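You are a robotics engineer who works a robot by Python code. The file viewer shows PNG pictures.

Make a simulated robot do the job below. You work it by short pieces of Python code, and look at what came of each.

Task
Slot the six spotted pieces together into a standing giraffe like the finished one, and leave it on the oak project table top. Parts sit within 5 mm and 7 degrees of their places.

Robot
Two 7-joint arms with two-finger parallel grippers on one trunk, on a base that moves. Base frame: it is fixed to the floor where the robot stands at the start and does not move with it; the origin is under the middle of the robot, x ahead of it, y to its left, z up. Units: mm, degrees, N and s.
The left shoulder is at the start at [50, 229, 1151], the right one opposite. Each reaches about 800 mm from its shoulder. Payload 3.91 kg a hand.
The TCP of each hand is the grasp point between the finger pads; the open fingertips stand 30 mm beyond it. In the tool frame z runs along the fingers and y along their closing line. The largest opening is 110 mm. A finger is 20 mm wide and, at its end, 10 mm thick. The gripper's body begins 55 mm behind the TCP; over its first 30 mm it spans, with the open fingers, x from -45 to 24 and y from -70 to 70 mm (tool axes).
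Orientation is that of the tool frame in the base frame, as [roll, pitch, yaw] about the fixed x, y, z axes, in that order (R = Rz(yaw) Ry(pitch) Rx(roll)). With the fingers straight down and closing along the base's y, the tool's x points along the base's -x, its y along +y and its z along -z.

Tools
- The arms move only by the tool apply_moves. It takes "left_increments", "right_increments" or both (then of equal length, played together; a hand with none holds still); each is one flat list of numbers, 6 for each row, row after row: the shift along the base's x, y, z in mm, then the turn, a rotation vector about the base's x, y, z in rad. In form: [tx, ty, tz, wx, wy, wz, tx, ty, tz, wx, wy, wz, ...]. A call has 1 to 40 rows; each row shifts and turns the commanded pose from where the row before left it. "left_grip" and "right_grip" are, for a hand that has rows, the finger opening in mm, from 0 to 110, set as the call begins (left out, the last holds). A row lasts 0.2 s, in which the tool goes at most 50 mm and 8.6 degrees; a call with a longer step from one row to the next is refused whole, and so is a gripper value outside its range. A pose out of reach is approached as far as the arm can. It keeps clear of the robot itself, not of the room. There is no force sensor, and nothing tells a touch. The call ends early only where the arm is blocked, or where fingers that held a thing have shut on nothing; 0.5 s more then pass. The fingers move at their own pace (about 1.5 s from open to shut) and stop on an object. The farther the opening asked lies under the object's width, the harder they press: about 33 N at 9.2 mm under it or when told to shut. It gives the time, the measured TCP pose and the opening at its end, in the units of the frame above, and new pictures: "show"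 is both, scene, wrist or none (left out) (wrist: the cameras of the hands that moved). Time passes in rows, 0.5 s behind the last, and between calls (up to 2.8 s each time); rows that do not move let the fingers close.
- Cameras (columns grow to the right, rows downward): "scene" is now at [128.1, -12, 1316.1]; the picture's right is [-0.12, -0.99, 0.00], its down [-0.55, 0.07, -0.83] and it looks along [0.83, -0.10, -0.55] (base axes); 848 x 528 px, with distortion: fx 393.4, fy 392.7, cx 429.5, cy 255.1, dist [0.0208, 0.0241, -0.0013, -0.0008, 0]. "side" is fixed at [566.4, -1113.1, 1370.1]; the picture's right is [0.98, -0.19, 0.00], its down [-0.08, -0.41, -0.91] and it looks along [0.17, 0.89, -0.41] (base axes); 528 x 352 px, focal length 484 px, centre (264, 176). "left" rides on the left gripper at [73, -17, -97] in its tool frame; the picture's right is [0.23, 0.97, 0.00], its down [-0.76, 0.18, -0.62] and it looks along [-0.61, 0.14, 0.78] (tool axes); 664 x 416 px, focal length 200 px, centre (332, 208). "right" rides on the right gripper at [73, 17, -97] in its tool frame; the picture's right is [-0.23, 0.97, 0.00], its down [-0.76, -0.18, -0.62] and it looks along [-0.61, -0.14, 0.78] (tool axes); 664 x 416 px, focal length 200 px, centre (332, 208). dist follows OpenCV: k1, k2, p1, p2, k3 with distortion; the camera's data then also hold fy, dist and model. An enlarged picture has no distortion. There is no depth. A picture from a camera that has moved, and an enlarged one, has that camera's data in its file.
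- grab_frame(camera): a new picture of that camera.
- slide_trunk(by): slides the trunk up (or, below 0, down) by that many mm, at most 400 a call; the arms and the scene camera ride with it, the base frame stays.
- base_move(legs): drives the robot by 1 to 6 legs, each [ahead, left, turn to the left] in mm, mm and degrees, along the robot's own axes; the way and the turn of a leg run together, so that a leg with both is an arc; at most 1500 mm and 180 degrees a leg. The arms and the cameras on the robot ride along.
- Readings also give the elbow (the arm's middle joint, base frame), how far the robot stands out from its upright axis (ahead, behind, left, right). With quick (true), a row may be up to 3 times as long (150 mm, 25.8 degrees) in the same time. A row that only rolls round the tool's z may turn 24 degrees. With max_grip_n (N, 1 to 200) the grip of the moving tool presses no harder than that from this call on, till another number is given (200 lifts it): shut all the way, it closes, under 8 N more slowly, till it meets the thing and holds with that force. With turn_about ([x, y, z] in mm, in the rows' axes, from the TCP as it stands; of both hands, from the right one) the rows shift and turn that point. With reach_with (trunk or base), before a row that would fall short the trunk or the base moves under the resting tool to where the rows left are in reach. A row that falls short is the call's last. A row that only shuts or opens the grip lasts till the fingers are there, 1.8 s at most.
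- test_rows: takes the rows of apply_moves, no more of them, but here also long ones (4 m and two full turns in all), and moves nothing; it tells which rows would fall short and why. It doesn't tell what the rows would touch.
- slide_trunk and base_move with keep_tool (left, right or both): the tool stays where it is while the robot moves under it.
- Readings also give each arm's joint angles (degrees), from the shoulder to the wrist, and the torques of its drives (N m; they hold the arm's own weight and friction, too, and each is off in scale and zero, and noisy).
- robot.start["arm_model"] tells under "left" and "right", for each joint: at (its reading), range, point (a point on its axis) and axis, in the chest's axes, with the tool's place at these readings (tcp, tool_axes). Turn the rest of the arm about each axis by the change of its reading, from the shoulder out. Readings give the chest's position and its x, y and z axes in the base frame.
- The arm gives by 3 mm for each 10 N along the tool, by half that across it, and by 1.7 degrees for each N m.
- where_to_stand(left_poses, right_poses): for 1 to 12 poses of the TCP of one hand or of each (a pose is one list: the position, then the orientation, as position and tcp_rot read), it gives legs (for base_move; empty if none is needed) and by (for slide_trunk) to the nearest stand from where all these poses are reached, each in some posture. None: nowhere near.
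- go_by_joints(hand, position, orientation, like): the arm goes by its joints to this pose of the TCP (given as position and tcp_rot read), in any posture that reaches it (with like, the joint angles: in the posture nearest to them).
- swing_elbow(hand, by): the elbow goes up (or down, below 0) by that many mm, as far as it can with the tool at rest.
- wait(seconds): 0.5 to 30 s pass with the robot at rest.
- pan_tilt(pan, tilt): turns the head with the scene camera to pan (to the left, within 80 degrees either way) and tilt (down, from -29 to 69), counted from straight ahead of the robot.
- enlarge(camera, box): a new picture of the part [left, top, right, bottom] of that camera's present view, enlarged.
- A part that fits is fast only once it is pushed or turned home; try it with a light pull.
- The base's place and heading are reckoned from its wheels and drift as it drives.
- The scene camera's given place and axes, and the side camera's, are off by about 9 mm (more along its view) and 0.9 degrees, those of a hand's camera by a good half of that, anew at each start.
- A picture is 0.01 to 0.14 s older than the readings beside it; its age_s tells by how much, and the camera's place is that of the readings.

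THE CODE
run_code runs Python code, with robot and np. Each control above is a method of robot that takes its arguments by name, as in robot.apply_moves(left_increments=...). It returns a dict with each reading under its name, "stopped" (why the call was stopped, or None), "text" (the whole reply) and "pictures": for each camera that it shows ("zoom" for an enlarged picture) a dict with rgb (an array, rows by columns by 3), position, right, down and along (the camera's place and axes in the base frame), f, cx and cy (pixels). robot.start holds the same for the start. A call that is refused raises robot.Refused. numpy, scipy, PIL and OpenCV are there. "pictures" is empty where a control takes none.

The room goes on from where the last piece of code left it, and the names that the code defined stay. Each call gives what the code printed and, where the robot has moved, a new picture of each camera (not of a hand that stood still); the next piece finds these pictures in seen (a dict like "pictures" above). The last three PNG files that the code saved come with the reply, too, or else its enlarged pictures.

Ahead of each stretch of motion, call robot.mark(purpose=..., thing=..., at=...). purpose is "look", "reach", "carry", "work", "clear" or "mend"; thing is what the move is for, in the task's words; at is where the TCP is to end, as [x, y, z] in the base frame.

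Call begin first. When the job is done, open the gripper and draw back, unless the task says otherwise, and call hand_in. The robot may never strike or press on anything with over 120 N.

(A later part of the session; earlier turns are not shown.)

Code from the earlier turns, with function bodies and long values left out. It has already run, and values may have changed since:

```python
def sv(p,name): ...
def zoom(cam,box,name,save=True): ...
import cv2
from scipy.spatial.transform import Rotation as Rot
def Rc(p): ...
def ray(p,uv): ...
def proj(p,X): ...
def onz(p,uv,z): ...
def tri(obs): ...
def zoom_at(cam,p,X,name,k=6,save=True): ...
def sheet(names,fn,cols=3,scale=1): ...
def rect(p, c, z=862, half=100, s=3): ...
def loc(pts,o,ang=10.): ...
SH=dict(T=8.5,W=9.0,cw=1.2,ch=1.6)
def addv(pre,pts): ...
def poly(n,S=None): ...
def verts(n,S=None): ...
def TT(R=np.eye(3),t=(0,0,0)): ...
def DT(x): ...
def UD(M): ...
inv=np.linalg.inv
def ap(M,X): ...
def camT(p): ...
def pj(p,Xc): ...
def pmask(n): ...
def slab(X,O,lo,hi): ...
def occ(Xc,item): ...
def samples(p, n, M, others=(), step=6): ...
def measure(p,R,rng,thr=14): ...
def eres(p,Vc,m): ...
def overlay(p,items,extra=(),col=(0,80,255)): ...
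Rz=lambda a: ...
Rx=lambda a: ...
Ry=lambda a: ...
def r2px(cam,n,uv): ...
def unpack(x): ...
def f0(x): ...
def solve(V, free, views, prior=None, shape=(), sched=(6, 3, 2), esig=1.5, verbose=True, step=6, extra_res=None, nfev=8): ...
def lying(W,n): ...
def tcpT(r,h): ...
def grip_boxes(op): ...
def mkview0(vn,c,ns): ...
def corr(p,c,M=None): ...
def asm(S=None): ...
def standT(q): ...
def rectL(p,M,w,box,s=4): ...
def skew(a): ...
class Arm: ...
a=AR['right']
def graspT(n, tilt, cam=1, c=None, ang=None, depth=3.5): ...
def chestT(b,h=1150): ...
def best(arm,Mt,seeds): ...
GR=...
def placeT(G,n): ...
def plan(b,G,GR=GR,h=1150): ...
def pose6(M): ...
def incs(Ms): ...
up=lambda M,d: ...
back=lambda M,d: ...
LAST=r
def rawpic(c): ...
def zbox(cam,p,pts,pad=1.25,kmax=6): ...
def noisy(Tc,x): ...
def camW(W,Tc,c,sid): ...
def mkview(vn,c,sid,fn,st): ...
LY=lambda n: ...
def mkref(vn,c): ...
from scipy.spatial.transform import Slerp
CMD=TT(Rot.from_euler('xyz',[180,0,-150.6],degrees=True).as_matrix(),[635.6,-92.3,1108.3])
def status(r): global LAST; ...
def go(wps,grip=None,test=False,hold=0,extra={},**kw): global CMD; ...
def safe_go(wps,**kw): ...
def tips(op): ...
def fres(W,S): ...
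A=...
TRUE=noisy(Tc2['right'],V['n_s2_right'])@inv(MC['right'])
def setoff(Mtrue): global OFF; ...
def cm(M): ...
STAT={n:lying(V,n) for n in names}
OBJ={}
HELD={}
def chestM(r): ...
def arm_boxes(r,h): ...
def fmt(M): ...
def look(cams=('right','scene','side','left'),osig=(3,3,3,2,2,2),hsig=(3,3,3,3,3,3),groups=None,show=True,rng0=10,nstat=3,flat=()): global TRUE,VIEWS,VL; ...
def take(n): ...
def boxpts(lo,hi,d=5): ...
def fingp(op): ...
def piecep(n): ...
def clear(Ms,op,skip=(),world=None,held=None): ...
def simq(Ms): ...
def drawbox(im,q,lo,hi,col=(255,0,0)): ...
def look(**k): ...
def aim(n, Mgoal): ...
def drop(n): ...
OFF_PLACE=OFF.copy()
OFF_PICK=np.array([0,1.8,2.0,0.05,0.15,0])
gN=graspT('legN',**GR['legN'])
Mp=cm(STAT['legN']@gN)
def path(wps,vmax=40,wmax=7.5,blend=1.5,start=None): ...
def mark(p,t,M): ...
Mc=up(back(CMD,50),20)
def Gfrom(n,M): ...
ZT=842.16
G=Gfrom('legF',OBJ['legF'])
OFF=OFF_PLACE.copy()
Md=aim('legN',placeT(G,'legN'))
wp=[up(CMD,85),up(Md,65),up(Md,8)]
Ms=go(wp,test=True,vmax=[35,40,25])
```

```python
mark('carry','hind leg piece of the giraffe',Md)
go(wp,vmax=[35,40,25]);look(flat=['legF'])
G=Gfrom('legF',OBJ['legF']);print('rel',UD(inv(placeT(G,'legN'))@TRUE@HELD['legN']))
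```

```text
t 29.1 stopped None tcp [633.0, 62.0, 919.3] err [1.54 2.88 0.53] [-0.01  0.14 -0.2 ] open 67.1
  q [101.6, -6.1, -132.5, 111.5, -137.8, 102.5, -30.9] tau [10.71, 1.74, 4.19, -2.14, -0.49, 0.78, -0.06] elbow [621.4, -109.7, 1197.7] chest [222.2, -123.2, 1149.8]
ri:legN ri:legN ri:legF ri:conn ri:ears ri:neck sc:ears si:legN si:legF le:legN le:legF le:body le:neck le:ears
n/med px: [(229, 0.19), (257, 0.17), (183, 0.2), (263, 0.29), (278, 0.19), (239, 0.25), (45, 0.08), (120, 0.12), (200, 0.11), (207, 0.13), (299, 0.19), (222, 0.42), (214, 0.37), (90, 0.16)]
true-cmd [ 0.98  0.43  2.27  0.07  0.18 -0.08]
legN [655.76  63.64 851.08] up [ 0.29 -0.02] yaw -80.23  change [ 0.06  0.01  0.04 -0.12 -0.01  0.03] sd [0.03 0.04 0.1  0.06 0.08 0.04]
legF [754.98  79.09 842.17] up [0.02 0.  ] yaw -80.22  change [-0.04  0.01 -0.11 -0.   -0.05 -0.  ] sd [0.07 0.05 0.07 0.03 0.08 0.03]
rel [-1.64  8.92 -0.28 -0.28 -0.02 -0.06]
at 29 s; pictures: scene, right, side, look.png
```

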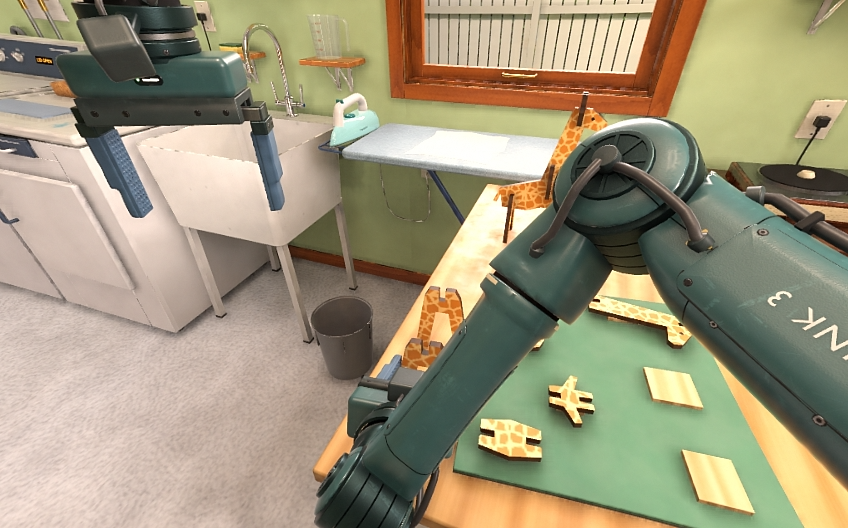

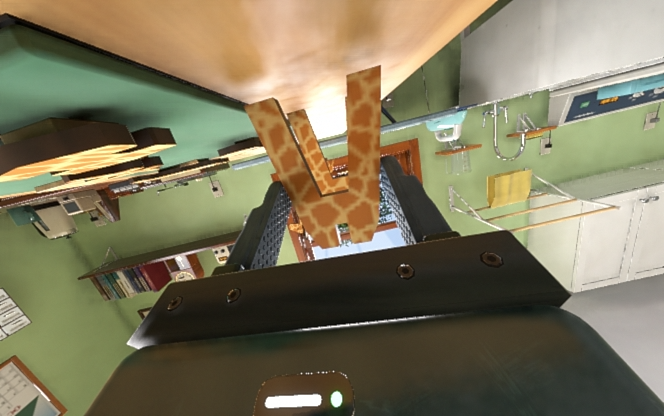

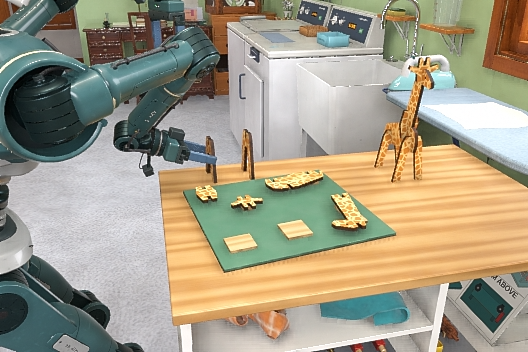

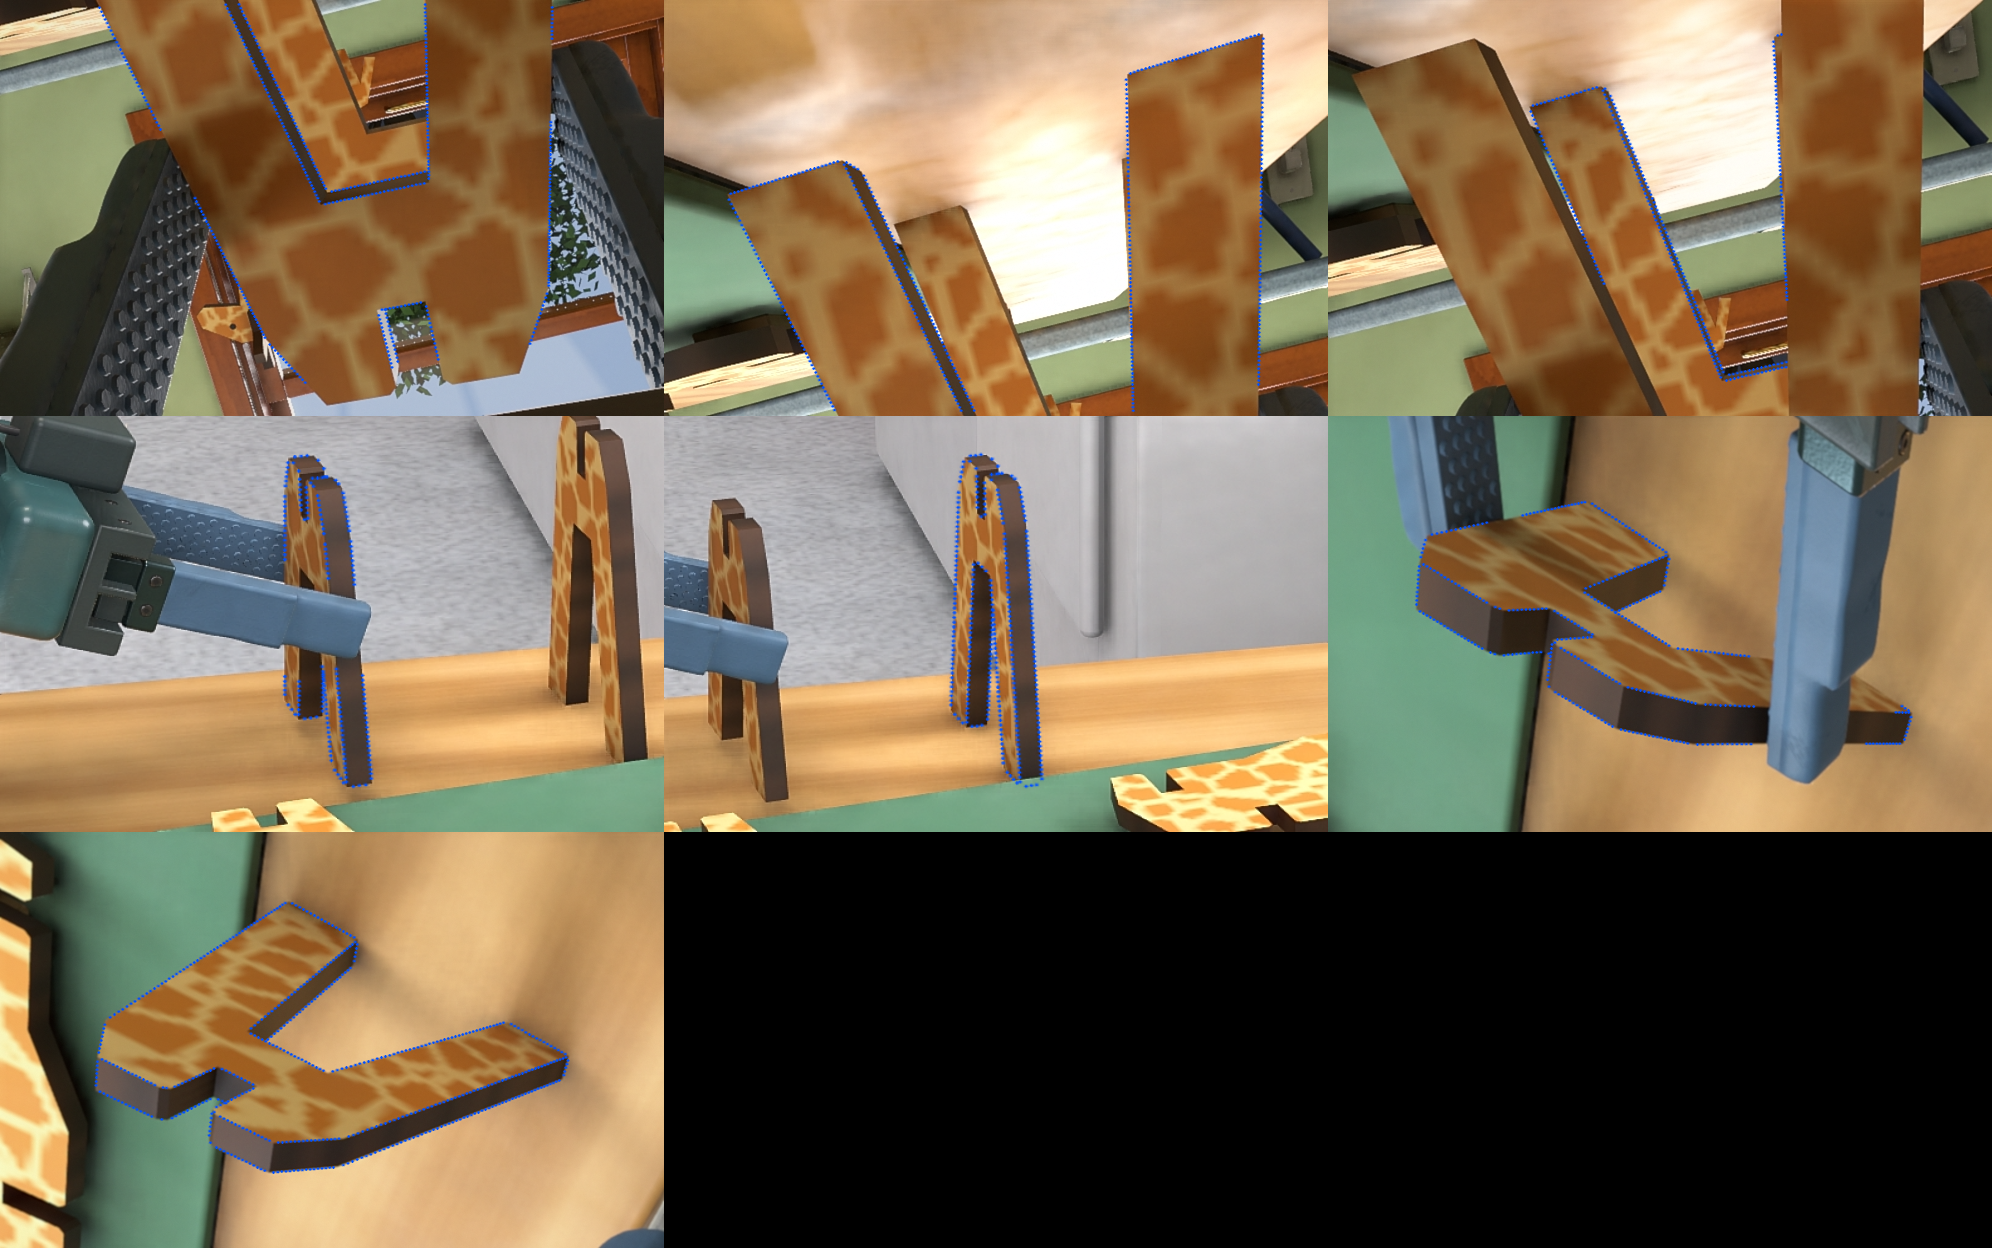

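```python
go([aim('legN',up(placeT(G,'legN'),0.1))],vmax=5,blend=.5);look(flat=['legF'],rng0=5,show=False)
G=Gfrom('legF',OBJ['legF']);print('rel',UD(inv(placeT(G,'legN'))@TRUE@HELD['legN']))
sheet([zoom('side',[180,122,278,187],'tmp',False)['rgb']],'o1.png',cols=1)
```

```text
t 30.1 stopped None tcp [632.4, 58.6, 910.3] err [1.3  1.13 0.46] [-0.17 -0.21 -0.07] open 67.1
  q [100.3, -6.8, -133.9, 110.8, -138.6, 102.9, -30.0] tau [10.77, 1.51, 4.57, -2.5, -0.34, 0.78, -0.14] elbow [616.2, -103.8, 1191.4] chest [222.2, -123.3, 1149.8]
ri:legN ri:legN ri:legF ri:conn ri:ears ri:body sc:ears si:legN si:legF le:legN le:legF le:body le:neck le:ears
n/med px: [(180, 0.21), (200, 0.27), (172, 0.19), (267, 0.18), (236, 0.3), (99, 0.13), (30, 0.09), (112, 0.17), (201, 0.11), (191, 0.15), (288, 0.22), (219, 0.43), (213, 0.36), (89, 0.13)]
true-cmd [ 1.19 -0.23  2.31 -0.11 -0.17 -0.14]
legN [656.35  61.08 842.43] up [-0.32  0.19] yaw -80.24  change [-0.01 -0.01  0.05 -0.03  0.03  0.01] sd [0.04 0.05 0.12 0.06 0.08 0.04]
legF [754.99  79.1  842.18] up [0.02 0.  ] yaw -80.22  change [-0.01  0.01 -0.01 -0.   -0.   -0.  ] sd [0.08 0.04 0.07 0.03 0.09 0.03]
rel [ 0.99  0.27 -0.42  0.28 -0.03  0.24]
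at 30 s; pictures: scene, right, side, o1.png
```

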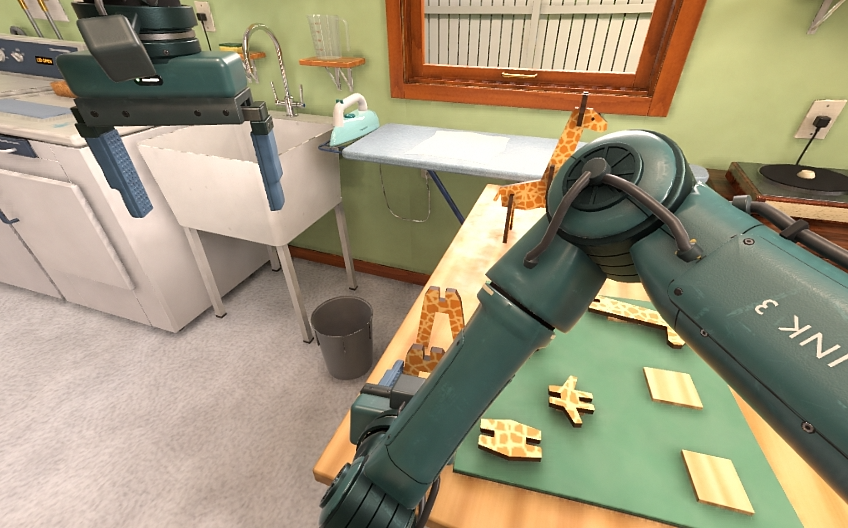

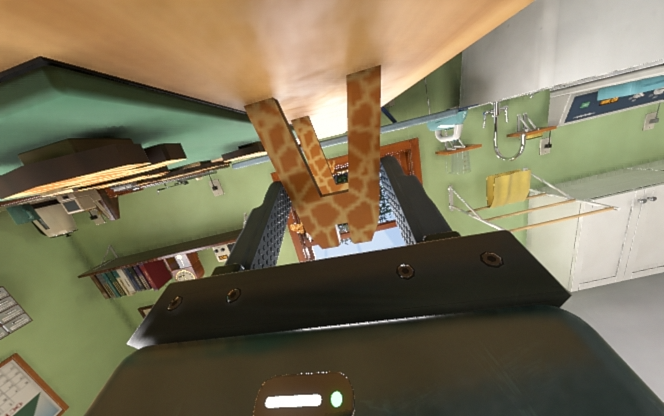

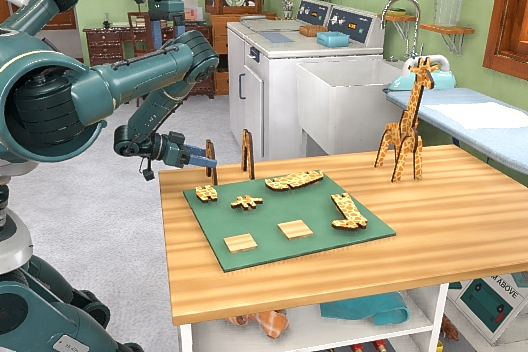

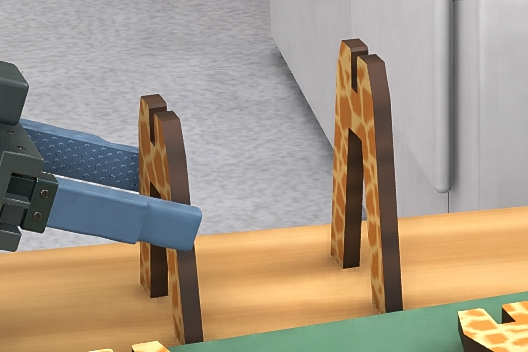

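```python
Mc=up(back(CMD,40),30);print(robot.test_rows(right_increments=incs([CMD,Mc]))['text'])
mark('clear','hind leg piece of the giraffe',Mc)
r=robot.apply_moves(right_increments=[0]*6,right_grip=86);status(r);drop('legN')
look(rng0=5,show=False,flat=['legF'])
OFF_PLACE=OFF.copy()
gB=graspT('body',**GR['body']);Mp=noisy(STAT['body']@gB,-np.array([.5,1,1.8,0,0,0]))
wp=[Mc,up(TT(np.eye(3),[0,-25,0])@Mc,50),back(Mp,110),back(Mp,1)]
Ms=go(wp,test=True,vmax=[25,40,40,25]);clear(Ms,86);print(simq(Ms)[::3])
sheet([zoom('side',[180,122,278,187],'tmp',False)['rgb']],'o1.png',cols=1)
```

```text
every row is in reach
t 30.9 stopped None tcp [632.3, 58.7, 910.3] err [1.2  1.23 0.46] [-0.17 -0.21 -0.07] open 86.2
  q [100.3, -6.8, -133.9, 110.8, -138.6, 102.9, -30.0] tau [10.86, 1.16, 4.32, -1.63, -0.33, 0.8, -0.08] elbow [616.2, -103.8, 1191.4] chest [222.2, -123.3, 1149.8]
ri:legF ri:legN ri:legN ri:conn ri:ears ri:body sc:ears si:legF si:legN le:legF le:legN le:body le:neck le:ears
n/med px: [(169, 0.18), (258, 0.18), (241, 0.23), (265, 0.2), (236, 0.31), (100, 0.15), (30, 0.1), (202, 0.11), (114, 0.14), (288, 0.19), (200, 0.11), (219, 0.41), (215, 0.43), (89, 0.21)]
true-cmd [ 1.2  -0.16  2.27 -0.11 -0.17 -0.14]
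legF [754.98  79.08 842.19] up [0.02 0.  ] yaw -80.22  change [ 0.01  0.01  0.01 -0.   -0.   -0.  ] sd [0.07 0.04 0.07 0.03 0.09 0.03]
legN [656.26  61.27 842.2 ] up [0.04 0.01] yaw -80.27  change [-0.2  -0.23  0.06 -0.32 -0.02 -0.23] sd [0.09 0.06 0.09 0.06 0.08 0.04]
21 rows: every row is in reach
hand obj [48, 52, 64, 84, 110, 117, 113, 99, 84, 75, 75, 82, 81, 78, 83, 85, 79, 67, 58, 53, 52, 51]
hand tab [10, 14, 23, 39, 64, 89, 113, 132, 148, 162, 176, 187, 192, 196, 199, 193, 179, 156, 131, 112, 99, 95]
fing obj [8, 8, 12, 19, 30, 33, 32, 26, 25, 36, 23, 8, 16, 30, 49, 62, 67, 48, 25, 11, 11, 11]
fing tab [47, 51, 60, 76, 101, 121, 133, 133, 129, 125, 122, 120, 119, 118, 117, 109, 94, 71, 46, 27, 14, 10]
[[ 100   -6 -133  111 -139  104  -30    0]
 [ 106   -9 -131  116 -132  105  -27    0]
 [ 120    0 -127  127 -124   96  -32    0]
 [ 116   27 -120  121 -121   78  -69    0]
 [ 107   37 -109   98  -99   73 -112    0]
 [  99   29 -103   63  -81   84 -147    0]
 [  91   26 -101   54  -83   82 -153    0]
 [  86   25 -100   53  -86   79 -153    0]]
at 31 s; pictures: scene, right, side, o1.png
```

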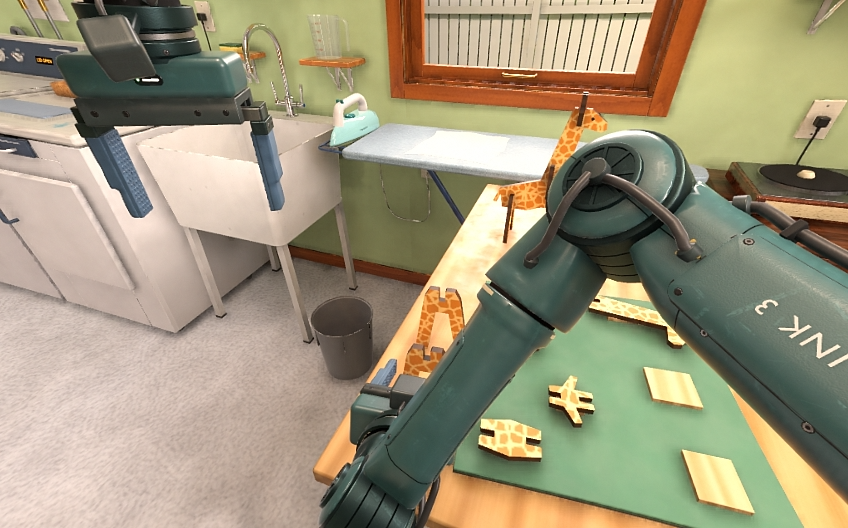

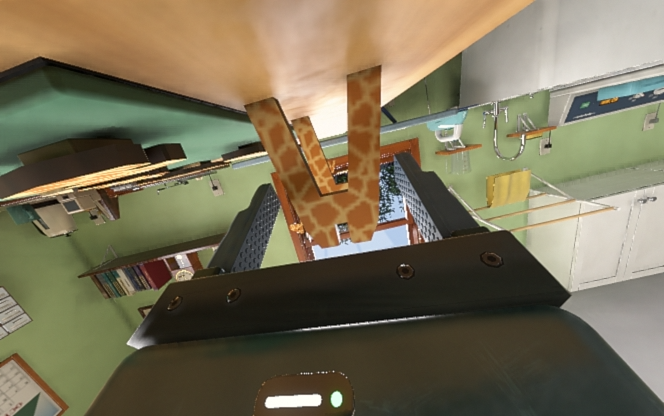

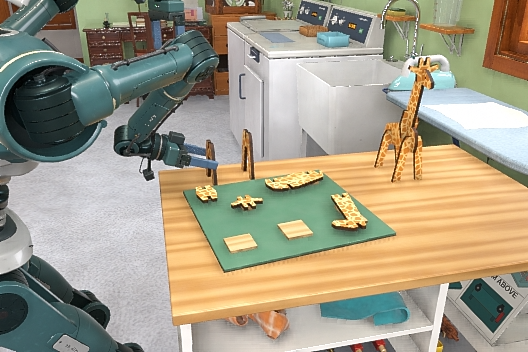

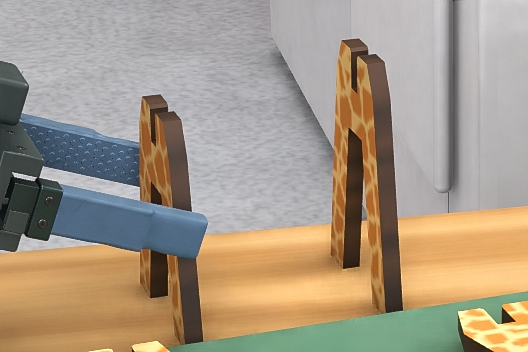

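```python
sh=lambda M,d:TT(np.eye(3),d)@M
def mid(M0,M1,t,pos=None):
    R=Slerp([0,1],Rot.from_matrix([M0[:3,:3],M1[:3,:3]]))(t).as_matrix();return TT(R,(1-t)*M0[:3,3]+t*M1[:3,3] if pos is None else pos)
def jmid(q0,q1,t,pos): return TT((chestM(LAST)@a.fk((1-t)*np.array(q0)+t*np.array(q1)))[:3,:3],pos)
wpR=[mid(Mc,Mp,.1,Mc[:3,3]+[5,-25,55]),mid(Mc,Mp,.55,[740,-25,1015]),back(Mp,100),back(Mp,1)]
Ms=path([Mc]+wpR,vmax=[25,40,40,40,25]);clear(Ms,86)
d=OBJ['legF'][:3,3]-OBJ['legN'][:3,3];yw=np.degrees(np.arctan2(d[1],d[0]));c_=(OBJ['legF'][:3,3]+OBJ['legN'][:3,3])/2-d/np.linalg.norm(d)*SH['b_s2']/2
G=standT([c_[0],c_[1],ZT,yw]);print(np.linalg.norm(d),yw)
Md=G@gB
q0=[91,26,-101,54,-83,82,-153];q1,e=a.ik(inv(chestM(LAST))@up(Md,50),[65,44,-80,92,-13,29,-37]);print(q1,e,Md[:3,3])
wpC=[up(Mp,95),jmid(q0,q1,.33,[825,-5,1025]),jmid(q0,q1,.66,[760,10,1040]),up(Md,85),up(Md,46)]
Ms2=path(wpC,start=Mp,vmax=[35,40,40,40,20]);print(len(Ms2));clear(Ms2,62,skip=['body'],held={'body':inv(gB)});print(simq(Ms+Ms2)[len(Ms)::3])
print(robot.test_rows(right_increments=incs([CMD,Mc]+wpR+wpC+[up(Md,-8)]))['text'])
```

```text
hand obj [48, 52, 64, 84, 108, 117, 115, 105, 94, 90, 94, 97, 87, 83, 81, 76, 66, 57, 53, 52, 51]
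hand tab [10, 14, 22, 39, 68, 99, 131, 155, 172, 187, 200, 201, 200, 198, 190, 176, 155, 130, 111, 99, 95]
fing obj [8, 8, 12, 19, 29, 33, 34, 33, 35, 47, 33, 33, 36, 48, 58, 64, 47, 24, 11, 11, 11]
fing tab [47, 51, 60, 75, 99, 120, 135, 140, 139, 138, 135, 130, 123, 117, 107, 91, 70, 45, 26, 14, 10]
100.31912623400953 10.230597858683739
[ 54.95  53.67 -72.09 101.94  -7.93  25.3  -35.48] 0.010479890061020099 [697.86  46.42 948.79]
34
hand obj [51, 52, 54, 63, 78, 94, 107, 119, 130, 140, 148, 154, 157, 157, 155, 152, 147, 142, 136, 130, 123, 115, 106, 96, 86, 78, 73, 68, 64, 59, 53, 50, 49, 48]
hand tab [94, 100, 118, 146, 171, 184, 186, 184, 182, 180, 178, 176, 174, 172, 170, 169, 170, 171, 173, 175, 166, 157, 147, 138, 130, 123, 117, 113, 111, 107, 97, 85, 75, 71]
fing obj [70, 71, 73, 75, 76, 78, 75, 72, 71, 71, 73, 75, 77, 77, 76, 73, 69, 65, 62, 59, 56, 51, 46, 41, 37, 36, 35, 36, 38, 35, 31, 28, 28, 28]
fing tab [9, 15, 33, 61, 87, 103, 109, 113, 117, 121, 126, 131, 136, 141, 145, 150, 155, 161, 167, 173, 172, 170, 167, 162, 158, 153, 150, 147, 144, 140, 129, 117, 107, 103]
body obj [54, 55, 58, 62, 63, 59, 54, 50, 50, 56, 65, 71, 75, 76, 74, 70, 66, 61, 55, 48, 43, 38, 35, 35, 35, 29, 31, 33, 39, 42, 33, 20, 10, 6]
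body tab [13, 19, 36, 64, 90, 105, 110, 111, 112, 114, 116, 117, 117, 115, 111, 108, 107, 106, 106, 107, 109, 111, 114, 118, 123, 130, 135, 140, 146, 148, 142, 131, 121, 117]
[[  86   25  -99   53  -86   79 -153    0]
 [  91   27  -98   55  -85   84 -152    0]
 [  95   27  -96   52  -75   90 -146    0]
 [  94   31  -93   52  -62   89 -133    0]
 [  92   37  -90   58  -51   83 -117    0]
 [  89   42  -88   64  -42   78 -101    0]
 [  84   47  -85   73  -33   68  -84    0]
 [  79   52  -84   83  -25   56  -69    0]
 [  74   54  -82   90  -18   47  -56    0]
 [  69   55  -81   98   -9   35  -44    0]
 [  63   55  -79  103   -2   25  -39    0]
 [  58   54  -77  102   -1   25  -41    0]]
every row is in reach
at 31 s; pictures: scene, side
```

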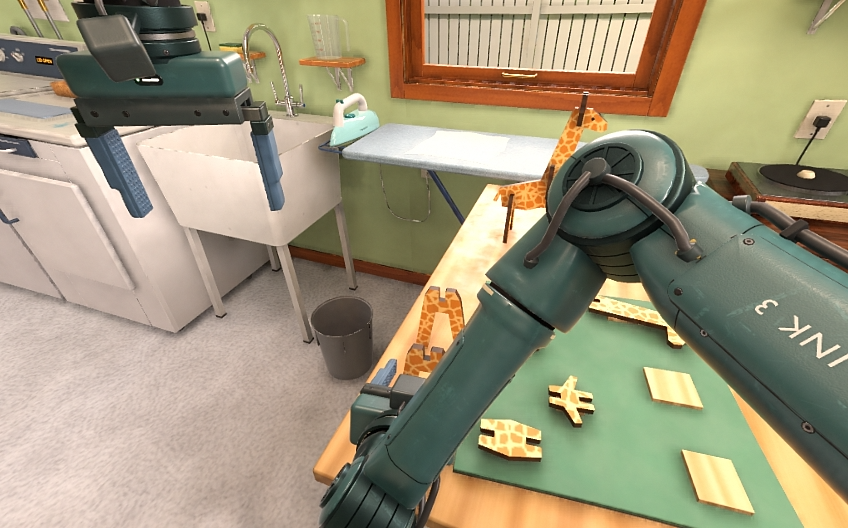

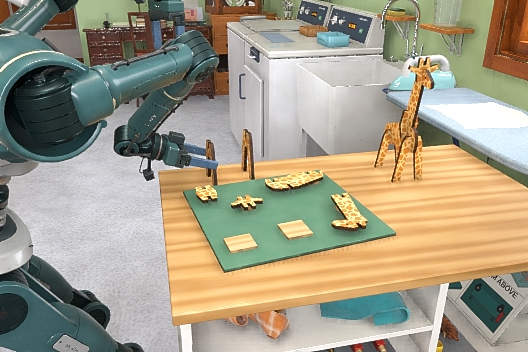

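```python
go([Mc],vmax=22,blend=1)
mark('reach','body piece of the giraffe',Mp)
safe_go(wpR,vmax=[40,40,40,25]);OFF=np.array([.5,1,1.8,0,0,0])
look(flat=['legF','legN'],show=False,cams=('right','scene'));print(UD(inv(STAT['body']@gB)@TRUE))
sheet([overlay(p,fn(VL),oc(VL)) for (c,n),(p,fn,oc) in VIEWS if n=='body'],'o1.png',cols=2)
```

```text
t 32.5 stopped None tcp [596.3, 54.0, 954.0] err [2.12 2.92 0.17] [-0.17 -0.21 -0.07] open 86.2
  q [107.2, -9.4, -128.0, 117.8, -129.7, 107.2, -27.8] tau [9.77, 1.6, 4.54, -2.39, -0.23, 0.92, -0.1] elbow [598.6, -95.8, 1227.2] chest [222.4, -122.1, 1150.2]
t 36.5 stopped None tcp [868.4, -19.2, 883.4] err [3.35 3.36 0.74] [-0.09 -0.05 -0.02] open 86.2
  q [92.8, 22.6, -115.9, 50.9, -71.8, 72.8, -155.4] tau [15.6, -0.02, 5.09, -3.5, 0.04, -0.09, -0.13] elbow [685.3, -245.9, 1155.8] chest [222.4, -122.1, 1150.2]
ri:legF ri:body ri:neck sc:legF sc:legN sc:neck sc:conn sc:ears
n/med px: [(499, 0.19), (178, 0.14), (260, 0.18), (301, 0.12), (304, 0.12), (320, 0.07), (254, 0.09), (282, 0.1)]
true-cmd [ 0.21  1.03  2.27 -0.08 -0.04 -0.06]
legF [754.93  79.04 842.16] up [0.02 0.  ] yaw -80.14  change [ 0.03 -0.02  0.06  0.    0.08 -0.  ] sd [0.06 0.05 0.08 0.03 0.04 0.03]
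legN [656.11  61.18 842.19] up [0.04 0.  ] yaw -80.31  change [ 0.06 -0.    0.16 -0.   -0.04 -0.01] sd [0.08 0.05 0.11 0.03 0.19 0.03]
[ 0.24  0.17 -1.47  0.09  0.01  0.06]
at 37 s; pictures: scene, right, side, o1.png
```

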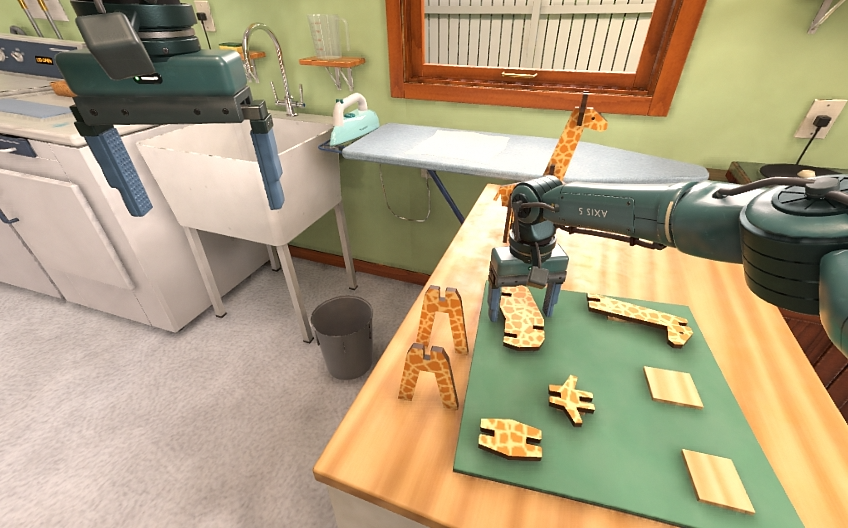

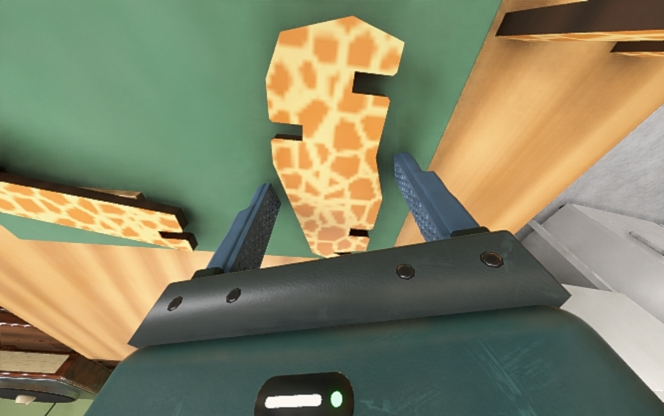

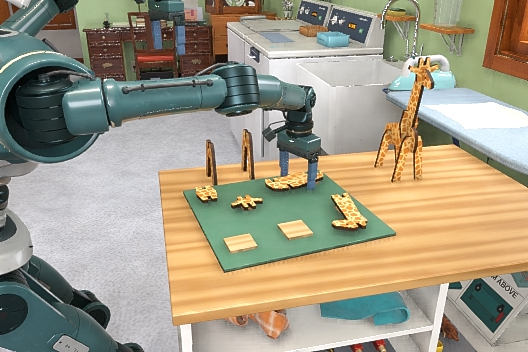

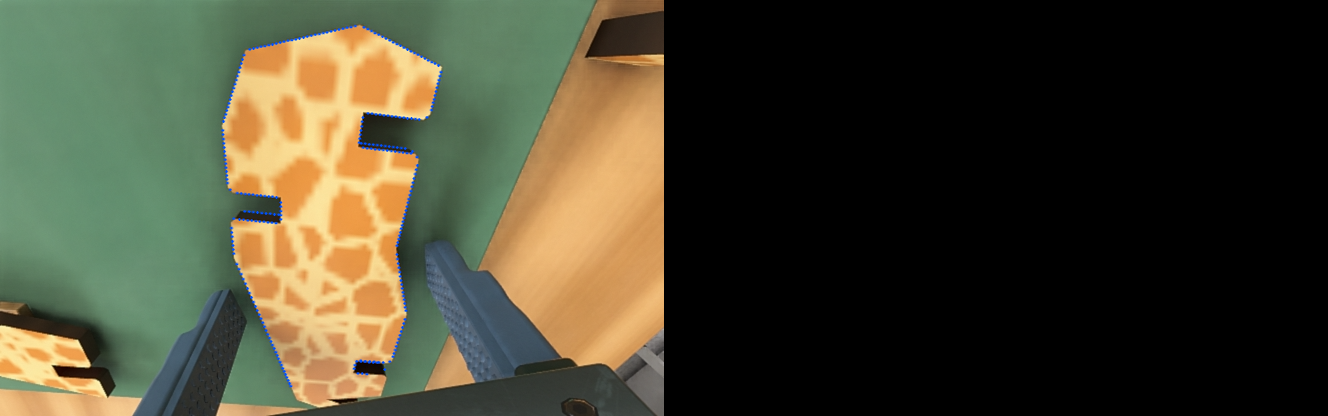

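```python
go([cm(STAT['body']@gB)],grip=0,hold=4,extra=dict(max_grip_n=200))
take('body');look(cams=('right','scene','side'),flat=['legF','legN'],show=False,nstat=2);print(UD(gB@HELD['body']))
def showv(ns,cols=3):
    sheet([cv2.resize(overlay(p,fn(VL),oc(VL)),(664,416),interpolation=cv2.INTER_AREA) for (c,n),(p,fn,oc) in VIEWS if n in ns],'o1.png',cols=cols)
showv(['body'])
```

```text
t 37.6 stopped None tcp [866.8, -20.4, 881.9] err [1.46 2.19 0.71] [-0.17 -0.09 -0.08] open 62.3
  q [92.7, 22.6, -115.9, 50.8, -71.8, 72.7, -155.5] tau [15.55, -0.09, 5.18, -3.54, 0.09, 0.09, -0.1] elbow [683.3, -240.5, 1157.3] chest [222.4, -122.1, 1150.2]
ri:body ri:body ri:legF ri:neck sc:body sc:legF sc:legN sc:neck sc:conn si:body si:legF si:legN
n/med px: [(147, 0.15), (230, 0.14), (411, 0.11), (267, 0.14), (141, 0.1), (304, 0.12), (306, 0.12), (320, 0.08), (252, 0.09), (100, 0.09), (203, 0.11), (188, 0.13)]
true-cmd [-0.1   1.15  2.88 -0.17 -0.03 -0.11]
body [897.22  19.91 861.56] up [  9.95 -56.43] yaw -170.00  change [-0.03 -0.36 -0.44 -0.17  0.05  0.24] sd [0.03 0.05 0.12 0.11 0.06 0.04]
legF [754.94  79.16 842.15] up [ 0.02 -0.01] yaw -80.13  change [-0.11 -0.02 -0.03  0.    0.01 -0.01] sd [0.07 0.04 0.07 0.03 0.03 0.02]
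legN [656.18  61.25 842.17] up [ 0.04 -0.  ] yaw -80.24  change [-0.06 -0.02 -0.09  0.    0.07 -0.01] sd [0.07 0.05 0.07 0.03 0.1  0.03]
[-0.03 -0.36 -0.44 -0.17  0.05  0.24]
at 38 s; pictures: scene, right, side, o1.png
```

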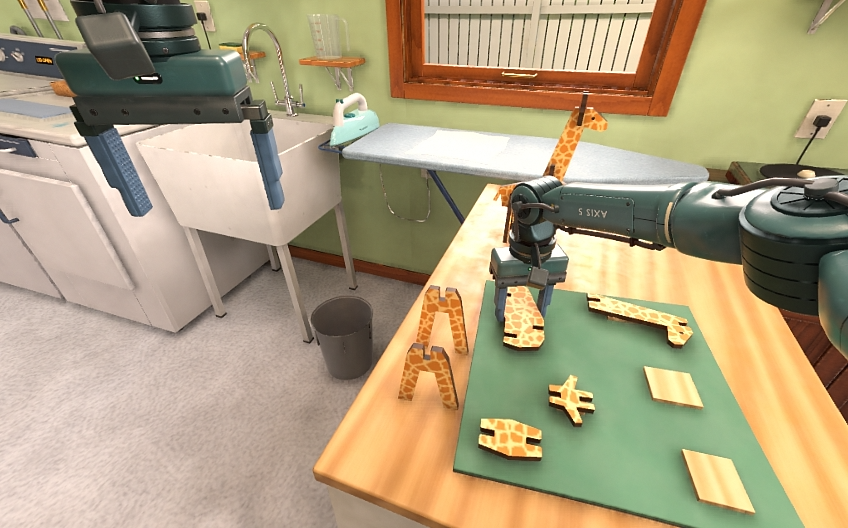

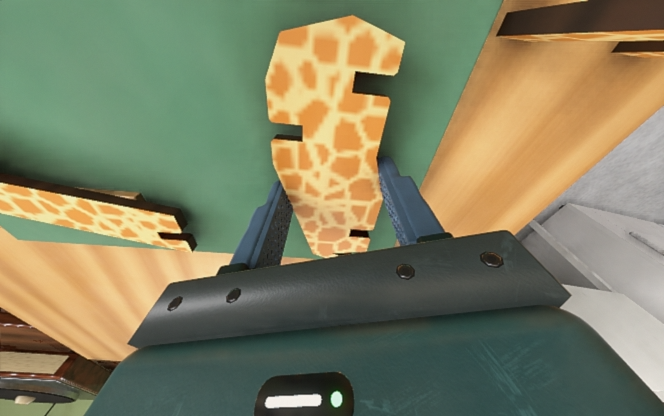

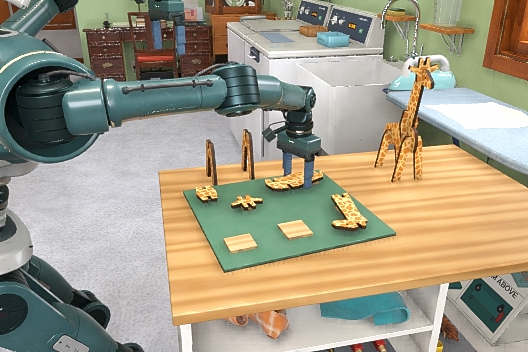

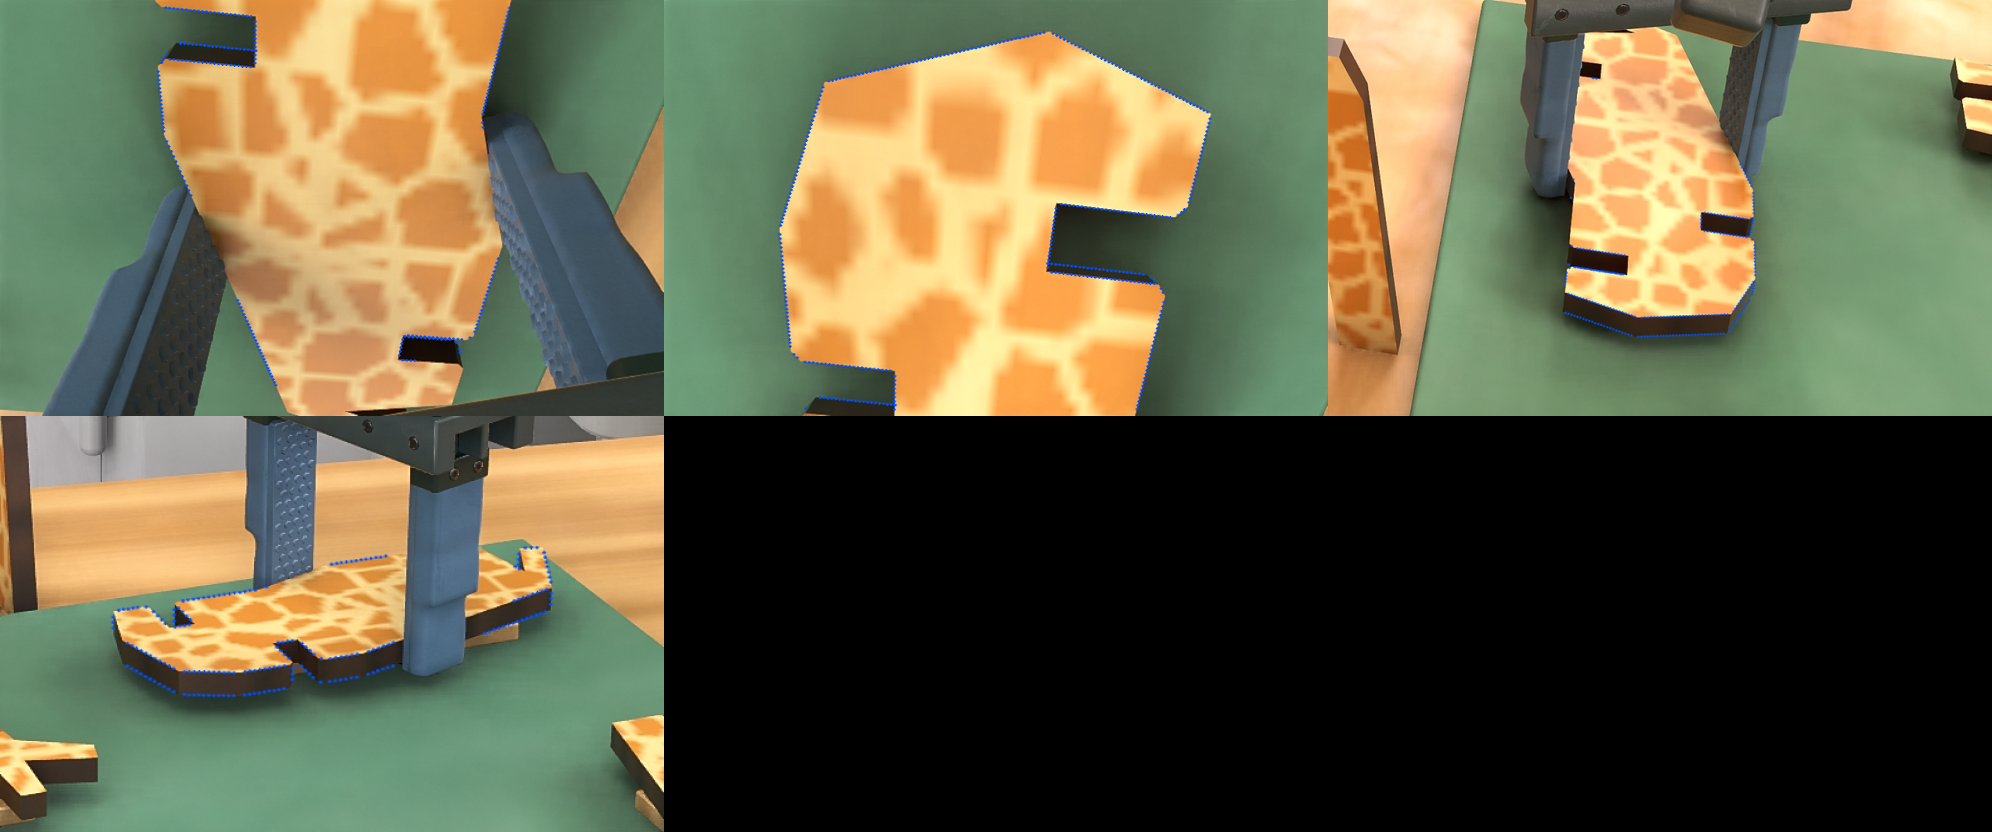

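```python
def Glegs():
    d=OBJ['legF'][:3,3]-OBJ['legN'][:3,3];yw=np.degrees(np.arctan2(d[1],d[0]));c_=(OBJ['legF'][:3,3]+OBJ['legN'][:3,3])/2-d/np.linalg.norm(d)*SH['b_s2']/2
    return standT([c_[0],c_[1],ZT,yw])
G=Glegs();OFF=np.array([.7,.5,2,0,0,0]);Md=aim('body',G)
wpC=[up(CMD,95),jmid(q0,q1,.33,[825,-5,1025]),jmid(q0,q1,.66,[760,10,1043]),up(Md,88),up(Md,48)]
mark('carry','body piece of the giraffe',Md)
safe_go(wpC,vmax=[35,40,40,40,20]);look(flat=['legF','legN'])
def wpose(n): return TRUE@HELD[n] if n in HELD else OBJ[n]
JT={'legN':('body',lambda:[0,SH['b_d1'],0],lambda:[0,SH['N_H']-SH['N_d'],0]),'legF':('body',lambda:[SH['b_s2'],SH['b_v1']+SH['b_d2'],0],lambda:[0,SH['F_H']-SH['F_d'],0]),
 'conn':('body',lambda:[SH['b_s3'],SH['b_vt']-SH['b_d3'],0],lambda:[0,SH['c_d1'],0]),'neck':('conn',lambda:[0,SH['c_H']-SH['c_d2'],0],lambda:[0,SH['n_d1'],0]),'ears':('neck',lambda:[SH['n_s2'],SH['n_vt']-SH['n_d2'],0],lambda:[0,SH['e_d'],0])}
def joints():
    for n,(m,pm,pn) in JT.items():
        if n in STAT or m in STAT: continue
        Rb=wpose('body')[:3,:3];I=np.eye(4);E=wpose(n)@inv(wpose(m)@inv(placeT(I,m))@placeT(I,n))
        print(f'joint {n} on {m}: offset (fwd,up,side)',Rb.T@(ap(wpose(n),pn())-ap(wpose(m),pm())),'deg',Rb.T@UD(E)[3:])
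joints()
```

```text
t 44.7 stopped None tcp [698.5, 47.0, 994.6] err [ 1.13  1.6  -0.33] [ 0.02 -0.03  0.14] open 62.3
  q [71.7, 54.5, -94.5, 101.1, 21.7, 27.3, -59.2] tau [10.52, 1.95, 8.15, 0.1, 0.43, 0.83, -0.16] elbow [661.8, -416.1, 1084.2] chest [221.5, -123.0, 1147.8]
ri:body ri:body ri:legF ri:legF ri:legN sc:body sc:legF sc:legN sc:conn sc:ears le:body le:body le:legF le:legN
n/med px: [(139, 0.17), (240, 0.24), (429, 0.11), (448, 0.14), (20, 0.16), (162, 0.17), (111, 0.15), (275, 0.14), (257, 0.09), (265, 0.08), (128, 0.18), (156, 0.28), (216, 0.17), (218, 0.1)]
true-cmd [ 1.31 -0.73  0.4   0.42  0.25  0.03]
body [656.52  59.9  960.5 ] up [ 0.15 -0.08] yaw 10.37  change [ 0.    0.    0.34 -0.35  0.07  0.04] sd [0.03 0.06 0.13 0.09 0.08 0.04]
legF [754.96  78.99 842.15] up [ 0.04 -0.01] yaw -80.19  change [ 0.17  0.    0.01 -0.02 -0.06 -0.01] sd [0.09 0.05 0.14 0.02 0.09 0.03]
legN [656.08  61.16 842.16] up [ 0.04 -0.  ] yaw -80.27  change [ 0.07 -0.01  0.11 -0.   -0.03 -0.  ] sd [0.08 0.05 0.12 0.03 0.08 0.03]
joint legN on body: offset (fwd,up,side) [ -0.07 -46.69  -1.25] deg [-0.1  -0.64  0.09]
joint legF on body: offset (fwd,up,side) [ -0.35 -46.52  -0.99] deg [-0.09 -0.57  0.1 ]
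at 45 s; pictures: scene, right, side, look.png
```

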